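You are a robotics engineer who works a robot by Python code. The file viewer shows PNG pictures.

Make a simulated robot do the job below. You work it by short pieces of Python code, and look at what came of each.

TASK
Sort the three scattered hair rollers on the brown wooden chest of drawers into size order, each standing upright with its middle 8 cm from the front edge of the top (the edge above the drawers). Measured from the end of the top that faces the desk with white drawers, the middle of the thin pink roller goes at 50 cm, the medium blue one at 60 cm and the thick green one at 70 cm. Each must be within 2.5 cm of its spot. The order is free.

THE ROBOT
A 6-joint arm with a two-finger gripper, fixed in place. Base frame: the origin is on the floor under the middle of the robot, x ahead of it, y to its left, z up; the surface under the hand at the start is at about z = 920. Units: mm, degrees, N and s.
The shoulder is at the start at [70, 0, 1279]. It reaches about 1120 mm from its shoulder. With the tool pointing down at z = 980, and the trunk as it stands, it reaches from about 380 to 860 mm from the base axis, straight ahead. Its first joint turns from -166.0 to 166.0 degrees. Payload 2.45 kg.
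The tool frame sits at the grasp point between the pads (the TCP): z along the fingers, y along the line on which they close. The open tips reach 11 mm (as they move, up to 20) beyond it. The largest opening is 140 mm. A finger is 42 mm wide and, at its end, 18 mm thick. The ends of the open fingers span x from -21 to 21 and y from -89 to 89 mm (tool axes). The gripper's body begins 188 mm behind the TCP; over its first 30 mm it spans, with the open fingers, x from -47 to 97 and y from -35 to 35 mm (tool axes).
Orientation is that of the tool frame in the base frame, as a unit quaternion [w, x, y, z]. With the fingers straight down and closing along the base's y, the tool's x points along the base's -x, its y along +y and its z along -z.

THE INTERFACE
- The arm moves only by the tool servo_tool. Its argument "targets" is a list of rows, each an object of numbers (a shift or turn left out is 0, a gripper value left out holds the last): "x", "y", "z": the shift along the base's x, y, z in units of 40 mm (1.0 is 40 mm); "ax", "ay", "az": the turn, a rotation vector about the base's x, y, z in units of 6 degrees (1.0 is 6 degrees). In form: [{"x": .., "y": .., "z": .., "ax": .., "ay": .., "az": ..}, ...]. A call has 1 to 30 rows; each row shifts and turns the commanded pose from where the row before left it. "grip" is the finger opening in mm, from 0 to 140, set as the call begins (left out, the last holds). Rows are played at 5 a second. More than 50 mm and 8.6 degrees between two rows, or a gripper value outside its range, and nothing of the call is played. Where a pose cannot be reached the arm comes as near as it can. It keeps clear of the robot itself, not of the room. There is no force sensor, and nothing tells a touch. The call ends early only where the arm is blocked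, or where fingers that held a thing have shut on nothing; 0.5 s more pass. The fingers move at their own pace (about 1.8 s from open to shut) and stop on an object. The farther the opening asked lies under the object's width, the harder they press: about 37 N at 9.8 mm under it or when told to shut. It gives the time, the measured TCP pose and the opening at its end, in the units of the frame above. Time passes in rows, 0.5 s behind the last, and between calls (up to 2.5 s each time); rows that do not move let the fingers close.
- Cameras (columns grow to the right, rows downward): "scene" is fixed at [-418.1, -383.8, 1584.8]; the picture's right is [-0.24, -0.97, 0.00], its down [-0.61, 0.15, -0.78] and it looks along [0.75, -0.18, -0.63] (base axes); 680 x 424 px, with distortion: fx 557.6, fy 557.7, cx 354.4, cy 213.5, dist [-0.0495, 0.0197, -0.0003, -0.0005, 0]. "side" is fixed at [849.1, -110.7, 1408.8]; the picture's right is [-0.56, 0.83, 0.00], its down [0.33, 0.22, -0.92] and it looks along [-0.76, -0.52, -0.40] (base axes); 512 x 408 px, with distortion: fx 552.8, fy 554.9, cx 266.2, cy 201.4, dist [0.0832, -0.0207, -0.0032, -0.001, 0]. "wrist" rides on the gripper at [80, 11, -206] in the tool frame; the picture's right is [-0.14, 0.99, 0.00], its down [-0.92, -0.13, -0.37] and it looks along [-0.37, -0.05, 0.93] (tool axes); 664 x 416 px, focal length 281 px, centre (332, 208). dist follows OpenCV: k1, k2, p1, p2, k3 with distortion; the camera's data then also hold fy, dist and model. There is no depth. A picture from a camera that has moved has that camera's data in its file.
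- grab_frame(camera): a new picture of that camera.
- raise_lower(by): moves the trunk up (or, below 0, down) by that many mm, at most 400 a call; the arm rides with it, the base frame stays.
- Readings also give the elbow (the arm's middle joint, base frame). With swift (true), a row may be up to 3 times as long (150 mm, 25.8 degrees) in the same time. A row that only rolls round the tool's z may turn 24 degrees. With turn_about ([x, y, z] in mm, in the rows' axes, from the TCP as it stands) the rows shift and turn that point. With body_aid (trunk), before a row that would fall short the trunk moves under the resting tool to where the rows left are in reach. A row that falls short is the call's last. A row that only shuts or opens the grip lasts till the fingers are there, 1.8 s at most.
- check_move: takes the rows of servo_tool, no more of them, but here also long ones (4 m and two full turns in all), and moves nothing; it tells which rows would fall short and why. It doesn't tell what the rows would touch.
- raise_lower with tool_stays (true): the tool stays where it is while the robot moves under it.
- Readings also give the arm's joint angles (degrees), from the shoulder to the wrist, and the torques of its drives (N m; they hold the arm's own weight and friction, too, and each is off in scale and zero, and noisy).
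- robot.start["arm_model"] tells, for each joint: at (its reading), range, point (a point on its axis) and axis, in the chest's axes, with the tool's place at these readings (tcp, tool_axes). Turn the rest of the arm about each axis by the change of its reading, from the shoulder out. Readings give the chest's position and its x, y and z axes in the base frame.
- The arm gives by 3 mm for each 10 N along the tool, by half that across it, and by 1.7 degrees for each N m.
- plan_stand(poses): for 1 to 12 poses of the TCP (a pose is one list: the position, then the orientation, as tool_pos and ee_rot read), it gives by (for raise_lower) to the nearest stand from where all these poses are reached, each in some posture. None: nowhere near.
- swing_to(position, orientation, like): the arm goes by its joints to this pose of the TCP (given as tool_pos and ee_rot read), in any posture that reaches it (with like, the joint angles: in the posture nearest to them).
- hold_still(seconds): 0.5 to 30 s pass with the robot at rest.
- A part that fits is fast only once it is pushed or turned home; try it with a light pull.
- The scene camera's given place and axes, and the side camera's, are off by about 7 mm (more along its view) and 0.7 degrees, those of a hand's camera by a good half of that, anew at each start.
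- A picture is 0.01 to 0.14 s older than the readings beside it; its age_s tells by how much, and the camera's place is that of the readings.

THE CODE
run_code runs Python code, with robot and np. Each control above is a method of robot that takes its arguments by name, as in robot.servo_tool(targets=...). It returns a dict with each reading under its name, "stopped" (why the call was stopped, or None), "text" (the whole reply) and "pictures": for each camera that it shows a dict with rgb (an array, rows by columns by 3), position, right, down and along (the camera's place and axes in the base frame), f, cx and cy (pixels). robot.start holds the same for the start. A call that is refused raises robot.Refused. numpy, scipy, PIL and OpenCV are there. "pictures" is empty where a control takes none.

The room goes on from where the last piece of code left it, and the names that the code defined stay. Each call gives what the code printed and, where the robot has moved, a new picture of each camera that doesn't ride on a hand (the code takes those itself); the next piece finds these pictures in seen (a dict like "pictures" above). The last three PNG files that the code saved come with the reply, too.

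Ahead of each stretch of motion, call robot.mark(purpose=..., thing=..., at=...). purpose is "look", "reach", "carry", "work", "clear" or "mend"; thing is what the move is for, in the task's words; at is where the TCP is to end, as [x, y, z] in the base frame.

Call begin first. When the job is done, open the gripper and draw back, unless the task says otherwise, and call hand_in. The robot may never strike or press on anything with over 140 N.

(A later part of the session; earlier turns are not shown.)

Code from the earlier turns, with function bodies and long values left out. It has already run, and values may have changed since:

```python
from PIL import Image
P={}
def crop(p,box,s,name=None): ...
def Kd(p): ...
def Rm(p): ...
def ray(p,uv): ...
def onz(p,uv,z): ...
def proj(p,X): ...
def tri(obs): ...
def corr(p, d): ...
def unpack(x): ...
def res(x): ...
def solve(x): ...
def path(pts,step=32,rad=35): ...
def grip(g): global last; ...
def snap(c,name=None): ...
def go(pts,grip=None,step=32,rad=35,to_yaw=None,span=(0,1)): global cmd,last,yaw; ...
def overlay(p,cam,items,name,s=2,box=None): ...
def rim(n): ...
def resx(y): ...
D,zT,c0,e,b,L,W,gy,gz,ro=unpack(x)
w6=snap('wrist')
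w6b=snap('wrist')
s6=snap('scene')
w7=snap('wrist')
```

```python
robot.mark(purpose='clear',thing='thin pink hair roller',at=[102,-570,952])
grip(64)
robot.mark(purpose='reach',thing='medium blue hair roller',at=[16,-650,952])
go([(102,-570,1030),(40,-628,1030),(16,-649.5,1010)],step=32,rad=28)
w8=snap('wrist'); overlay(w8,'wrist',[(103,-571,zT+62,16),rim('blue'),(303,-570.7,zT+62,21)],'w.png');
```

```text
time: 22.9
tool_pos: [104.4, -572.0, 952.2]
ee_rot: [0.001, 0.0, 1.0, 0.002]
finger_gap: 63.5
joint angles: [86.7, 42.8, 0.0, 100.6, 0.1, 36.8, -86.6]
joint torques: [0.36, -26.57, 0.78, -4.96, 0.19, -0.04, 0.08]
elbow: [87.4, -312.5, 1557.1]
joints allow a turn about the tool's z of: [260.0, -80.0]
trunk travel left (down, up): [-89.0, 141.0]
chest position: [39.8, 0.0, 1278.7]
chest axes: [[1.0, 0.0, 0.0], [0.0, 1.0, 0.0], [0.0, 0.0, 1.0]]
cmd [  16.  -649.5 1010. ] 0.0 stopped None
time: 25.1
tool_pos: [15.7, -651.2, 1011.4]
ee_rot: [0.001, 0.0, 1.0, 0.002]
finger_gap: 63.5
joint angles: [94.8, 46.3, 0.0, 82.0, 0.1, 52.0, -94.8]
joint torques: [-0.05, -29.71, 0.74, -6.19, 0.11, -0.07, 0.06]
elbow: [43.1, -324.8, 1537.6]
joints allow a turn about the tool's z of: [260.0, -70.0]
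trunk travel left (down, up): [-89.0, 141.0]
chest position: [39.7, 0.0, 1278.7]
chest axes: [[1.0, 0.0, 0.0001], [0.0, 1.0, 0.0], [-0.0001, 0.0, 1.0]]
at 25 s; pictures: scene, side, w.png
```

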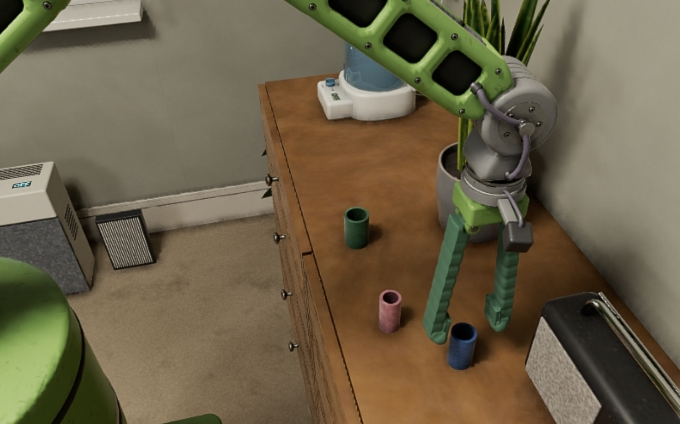

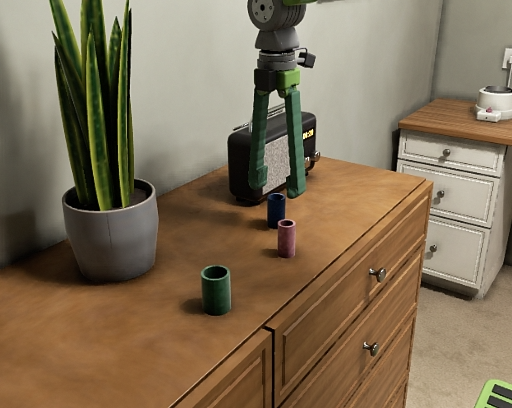

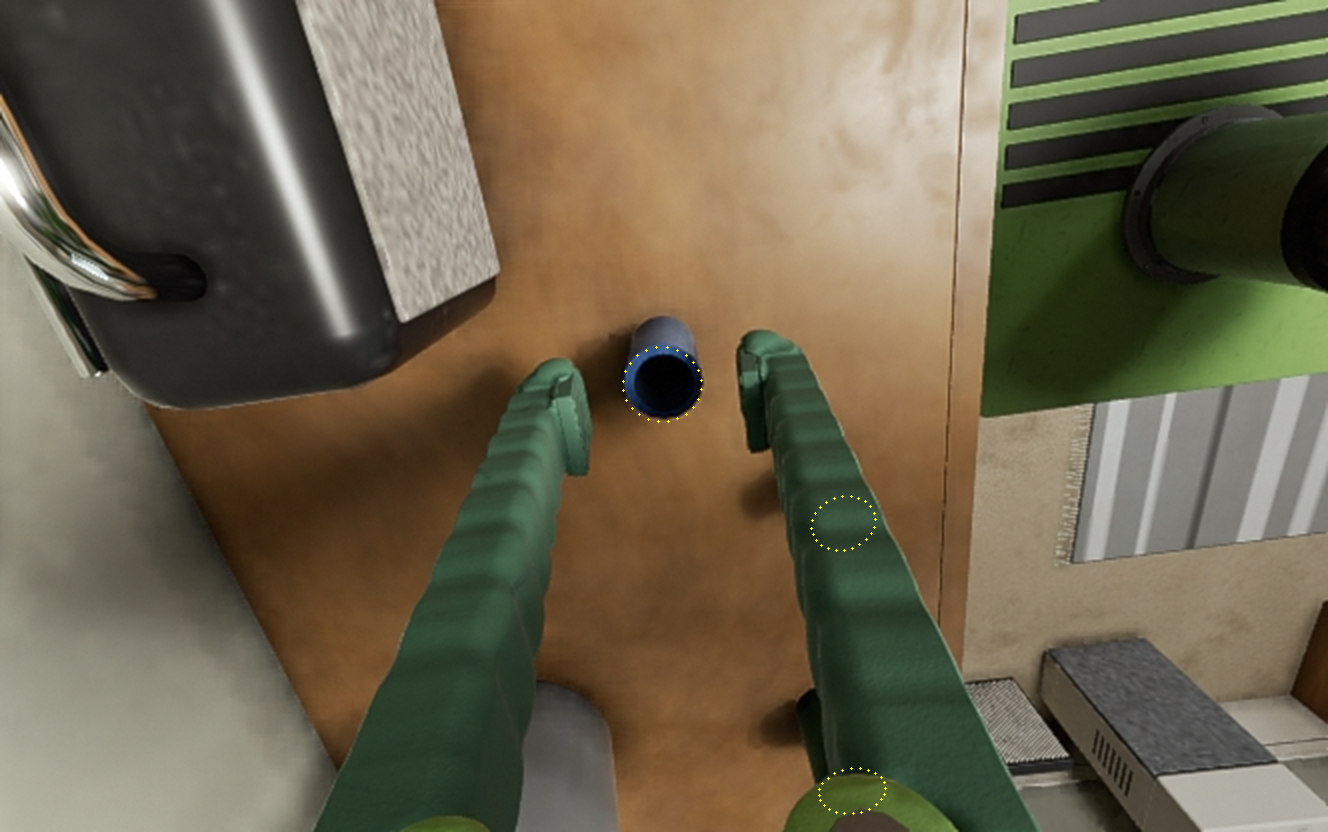

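```python
go([(16,-649.5,952)],step=20)
grip(28)
w9=snap('wrist'); overlay(w9,'wrist',[rim('blue')],'w.png');
```

```text
cmd [  16.  -649.5  952. ] 0.0 stopped None
time: 26.5
tool_pos: [15.5, -650.8, 953.3]
ee_rot: [0.001, 0.0, 1.0, 0.002]
finger_gap: 63.5
joint angles: [94.8, 51.1, 0.0, 82.7, 0.1, 46.4, -94.7]
joint torques: [-0.19, -30.48, 0.71, -5.93, 0.12, -0.08, 0.08]
elbow: [38.8, -349.7, 1510.4]
joints allow a turn about the tool's z of: [260.0, -70.0]
trunk travel left (down, up): [-89.0, 141.0]
chest position: [39.8, 0.1, 1278.7]
chest axes: [[1.0, 0.0, 0.0], [0.0, 1.0, -0.0001], [0.0, 0.0001, 1.0]]
time: 27.7
tool_pos: [16.0, -649.8, 951.5]
ee_rot: [0.001, 0.0, 1.0, 0.002]
finger_gap: 35.6
joint angles: [94.8, 51.1, 0.0, 82.8, 0.1, 46.3, -94.7]
joint torques: [0.33, -30.32, 0.76, -6.15, 0.23, -0.03, 0.06]
elbow: [38.8, -349.7, 1510.4]
joints allow a turn about the tool's z of: [260.0, -70.0]
trunk travel left (down, up): [-89.0, 141.0]
chest position: [39.8, 0.0, 1278.7]
chest axes: [[1.0, 0.0, 0.0], [0.0, 1.0, 0.0], [0.0, 0.0, 1.0]]
at 28 s; pictures: scene, side, w.png
```

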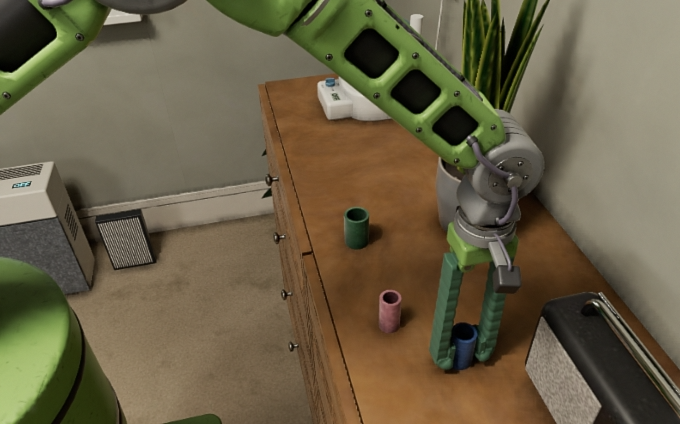

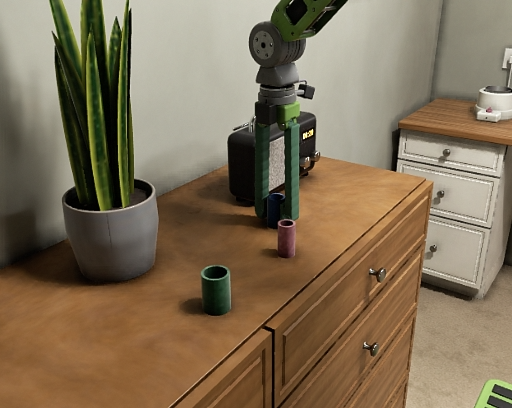

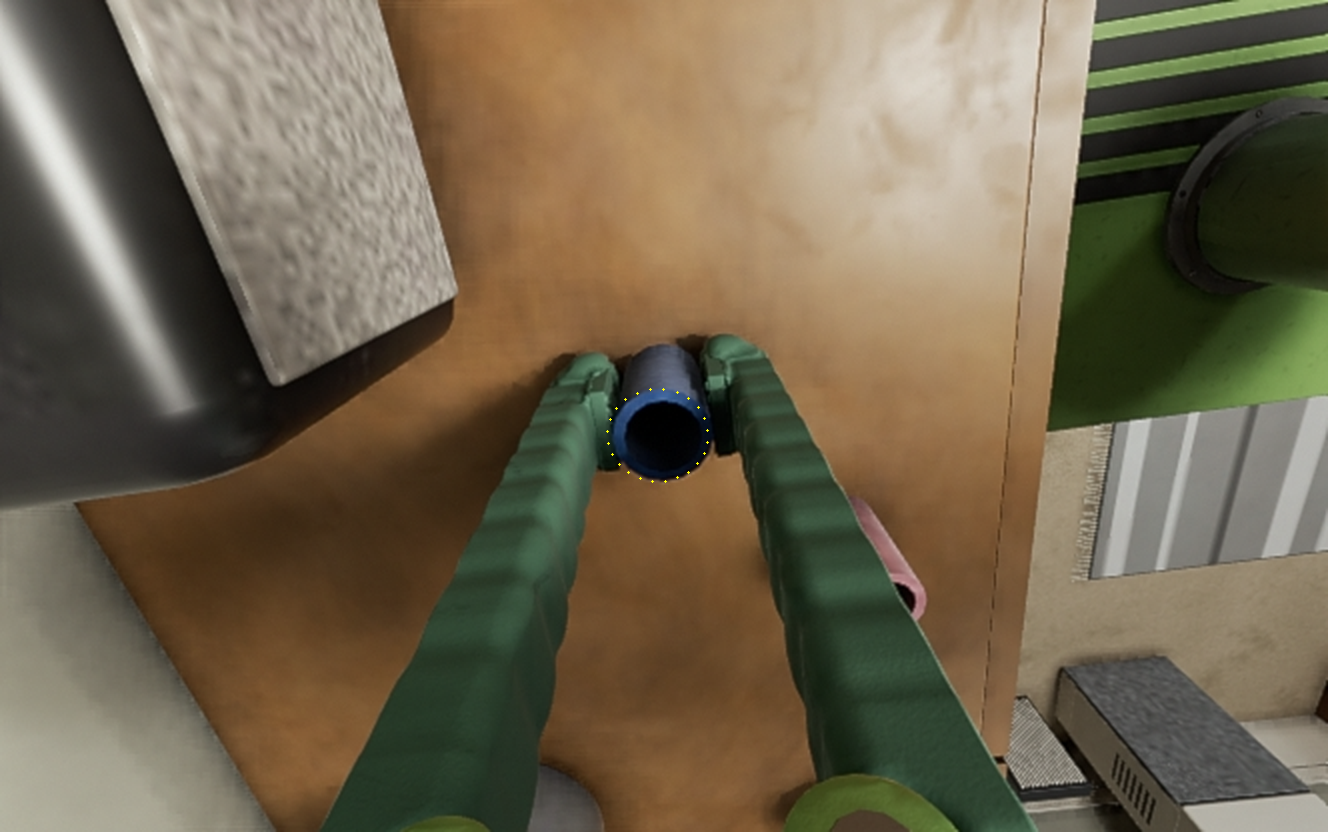

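```python
robot.mark(purpose='carry',thing='medium blue hair roller',at=[202,-570,952])
go([(16,-649.5,1038),(202.5,-570,1038),(202.5,-570,952.3)],step=34,rad=42)
w10=snap('wrist'); overlay(w10,'wrist',[(103,-571,zT+62,16),(203,-570.9,zT+62,18),(303,-570.7,zT+62,21)],'w.png'); print(w9['position'],w10['position'])
```

```text
cmd [ 202.5 -570.   952.3] 0.0 stopped None
time: 31.3
tool_pos: [202.0, -570.9, 952.5]
ee_rot: [0.001, 0.0, 1.0, 0.002]
finger_gap: 35.6
joint angles: [77.1, 44.1, 0.0, 97.9, 0.2, 38.2, -77.1]
joint torques: [-0.04, -27.41, 0.65, -5.0, 0.14, -0.08, 0.11]
elbow: [141.1, -308.8, 1550.2]
joints allow a turn about the tool's z of: [250.0, -90.0]
trunk travel left (down, up): [-89.0, 141.0]
chest position: [39.8, 0.0, 1278.7]
chest axes: [[1.0, 0.0, 0.0], [0.0, 1.0, 0.0], [0.0, 0.0, 1.0]]
[ -64.8 -639.4 1156.8] [ 121.1 -560.  1157.7]
at 31 s; pictures: scene, side, w.png
```

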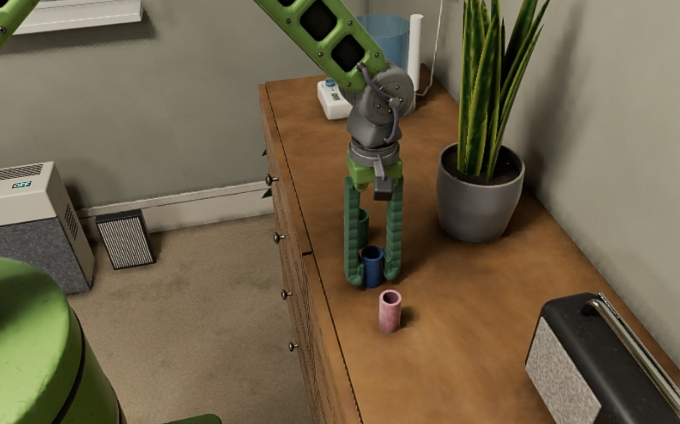

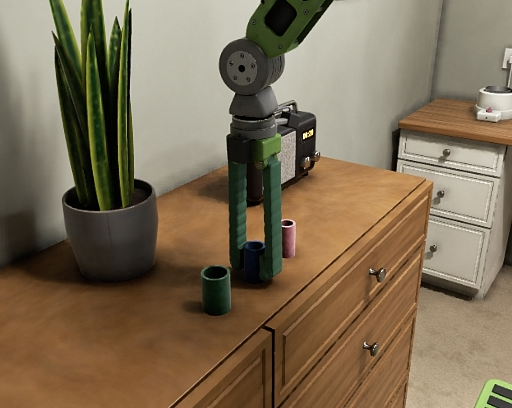

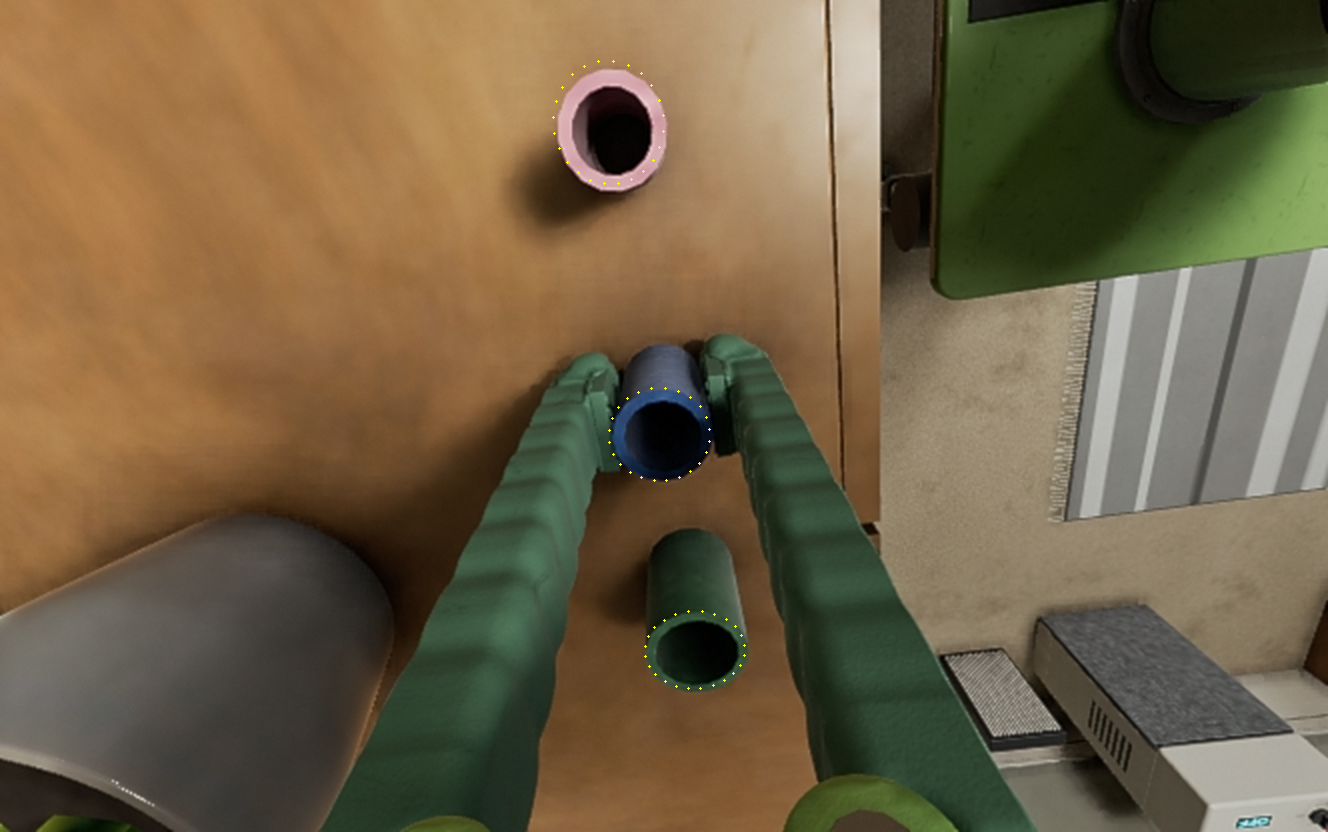

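```python
robot.mark(purpose='clear',thing='medium blue hair roller',at=[202,-535,1150])
grip(70)
go([(202.5,-570,1060),(202,-535,1150)],grip=140,step=36,rad=40)
T=[(*(c0+d*e+80*b)[:2],zT+62,r_) for d,r_ in [(500,16),(600,18),(700,21)]]
sf=snap('scene');df=snap('side');wf=snap('wrist')
Image.fromarray(np.hstack([overlay(sf,'scene',T,None,5,(320,195,420,345)),overlay(df,'side',T,None,5,(190,185,310,335)),overlay(wf,'wrist',T,None,5,(250,100,350,250))])).save('a.png')
Image.fromarray(np.hstack([np.abs(sf['rgb'].astype(int)-P['scene']['rgb']).astype(np.uint8)[:408],np.abs(df['rgb'].astype(int)-P['side']['rgb']).astype(np.uint8)])).save('b.png')
```

```text
time: 32.4
tool_pos: [201.9, -570.9, 952.6]
ee_rot: [0.001, 0.0, 1.0, 0.002]
finger_gap: 70.4
joint angles: [77.1, 44.1, 0.0, 97.9, 0.2, 38.1, -77.1]
joint torques: [0.42, -27.26, 0.6, -4.87, 0.2, 0.0, 0.05]
elbow: [141.1, -308.8, 1550.2]
joints allow a turn about the tool's z of: [250.0, -90.0]
trunk travel left (down, up): [-89.0, 141.0]
chest position: [39.8, 0.0, 1278.7]
chest axes: [[1.0, 0.0, 0.0], [0.0, 1.0, 0.0], [0.0, 0.0, 1.0]]
cmd [ 202. -535. 1150.] 0.0 stopped None
time: 34.7
tool_pos: [202.5, -535.5, 1149.8]
ee_rot: [0.002, 0.0, 1.0, -0.003]
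finger_gap: 139.6
joint angles: [76.1, 23.7, 0.0, 98.9, 0.1, 57.1, -76.1]
joint torques: [0.83, -21.2, 0.7, -7.32, 0.3, 0.1, 0.01]
elbow: [119.0, -198.3, 1642.7]
joints allow a turn about the tool's z of: [240.0, -90.0]
trunk travel left (down, up): [-89.0, 141.0]
chest position: [39.8, -0.2, 1278.7]
chest axes: [[1.0, 0.0, 0.0], [0.0, 1.0, 0.0002], [0.0, -0.0002, 1.0]]
at 35 s; pictures: scene, side, a.png, b.png
```

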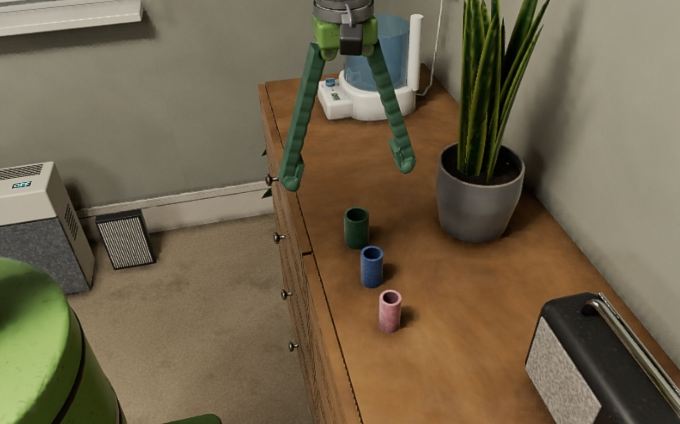

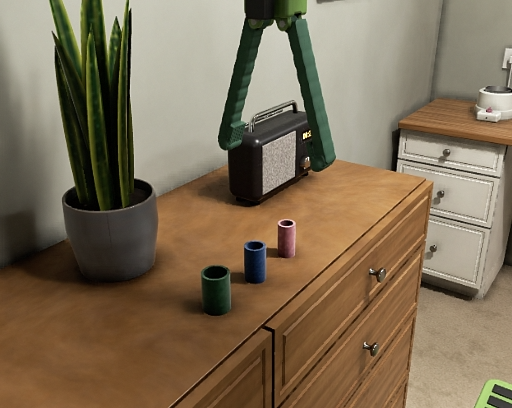

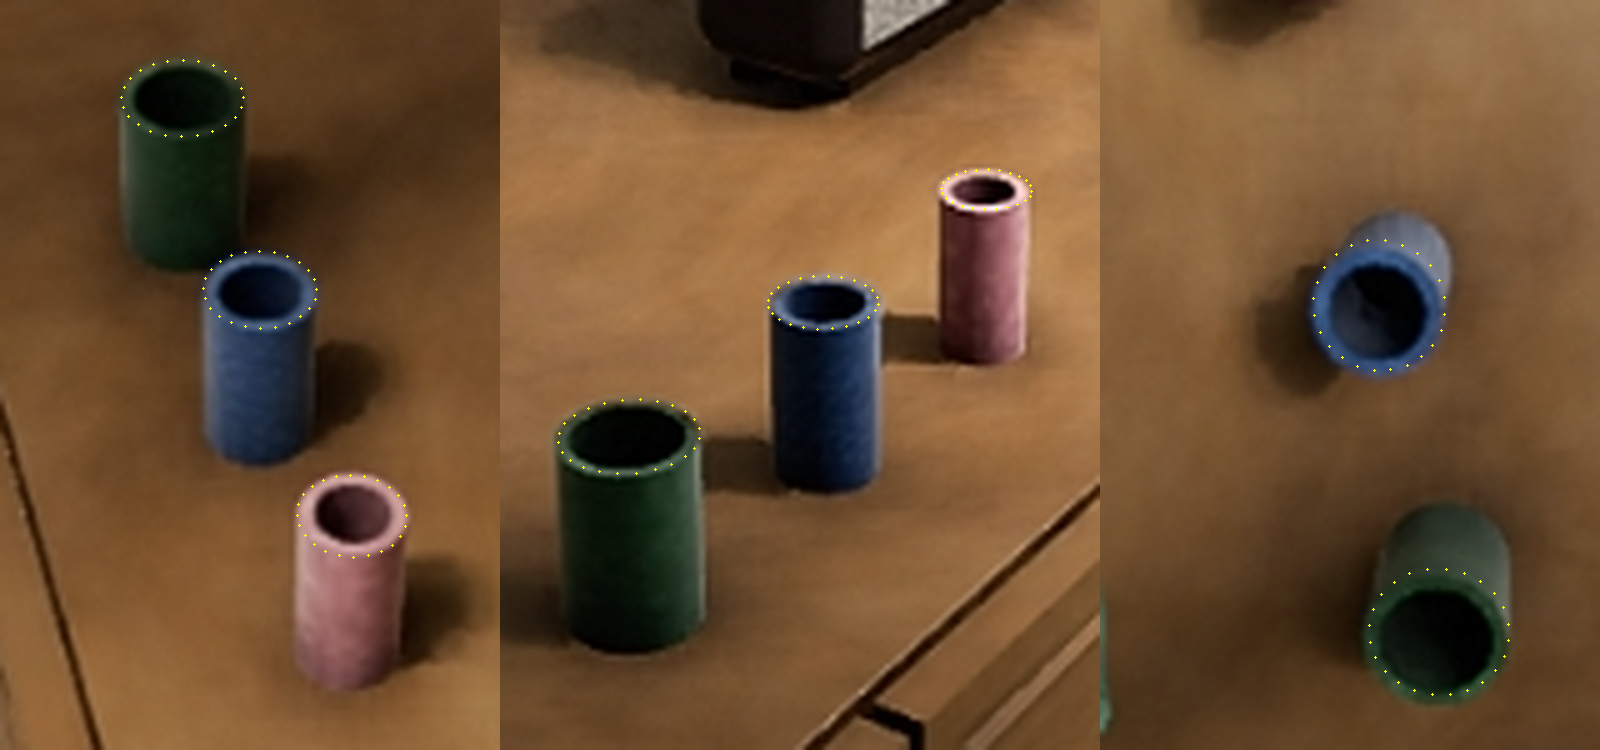

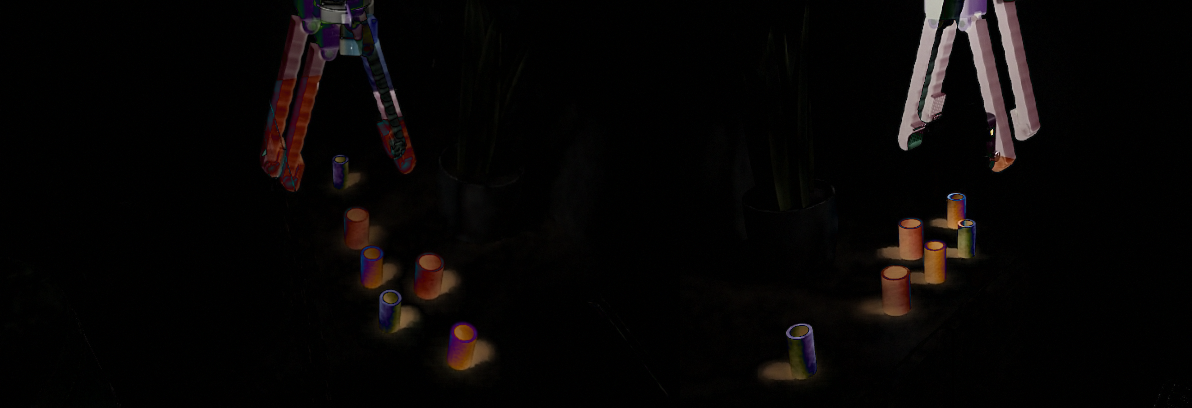

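Request:
hand_in()

```text
Handed in.
```

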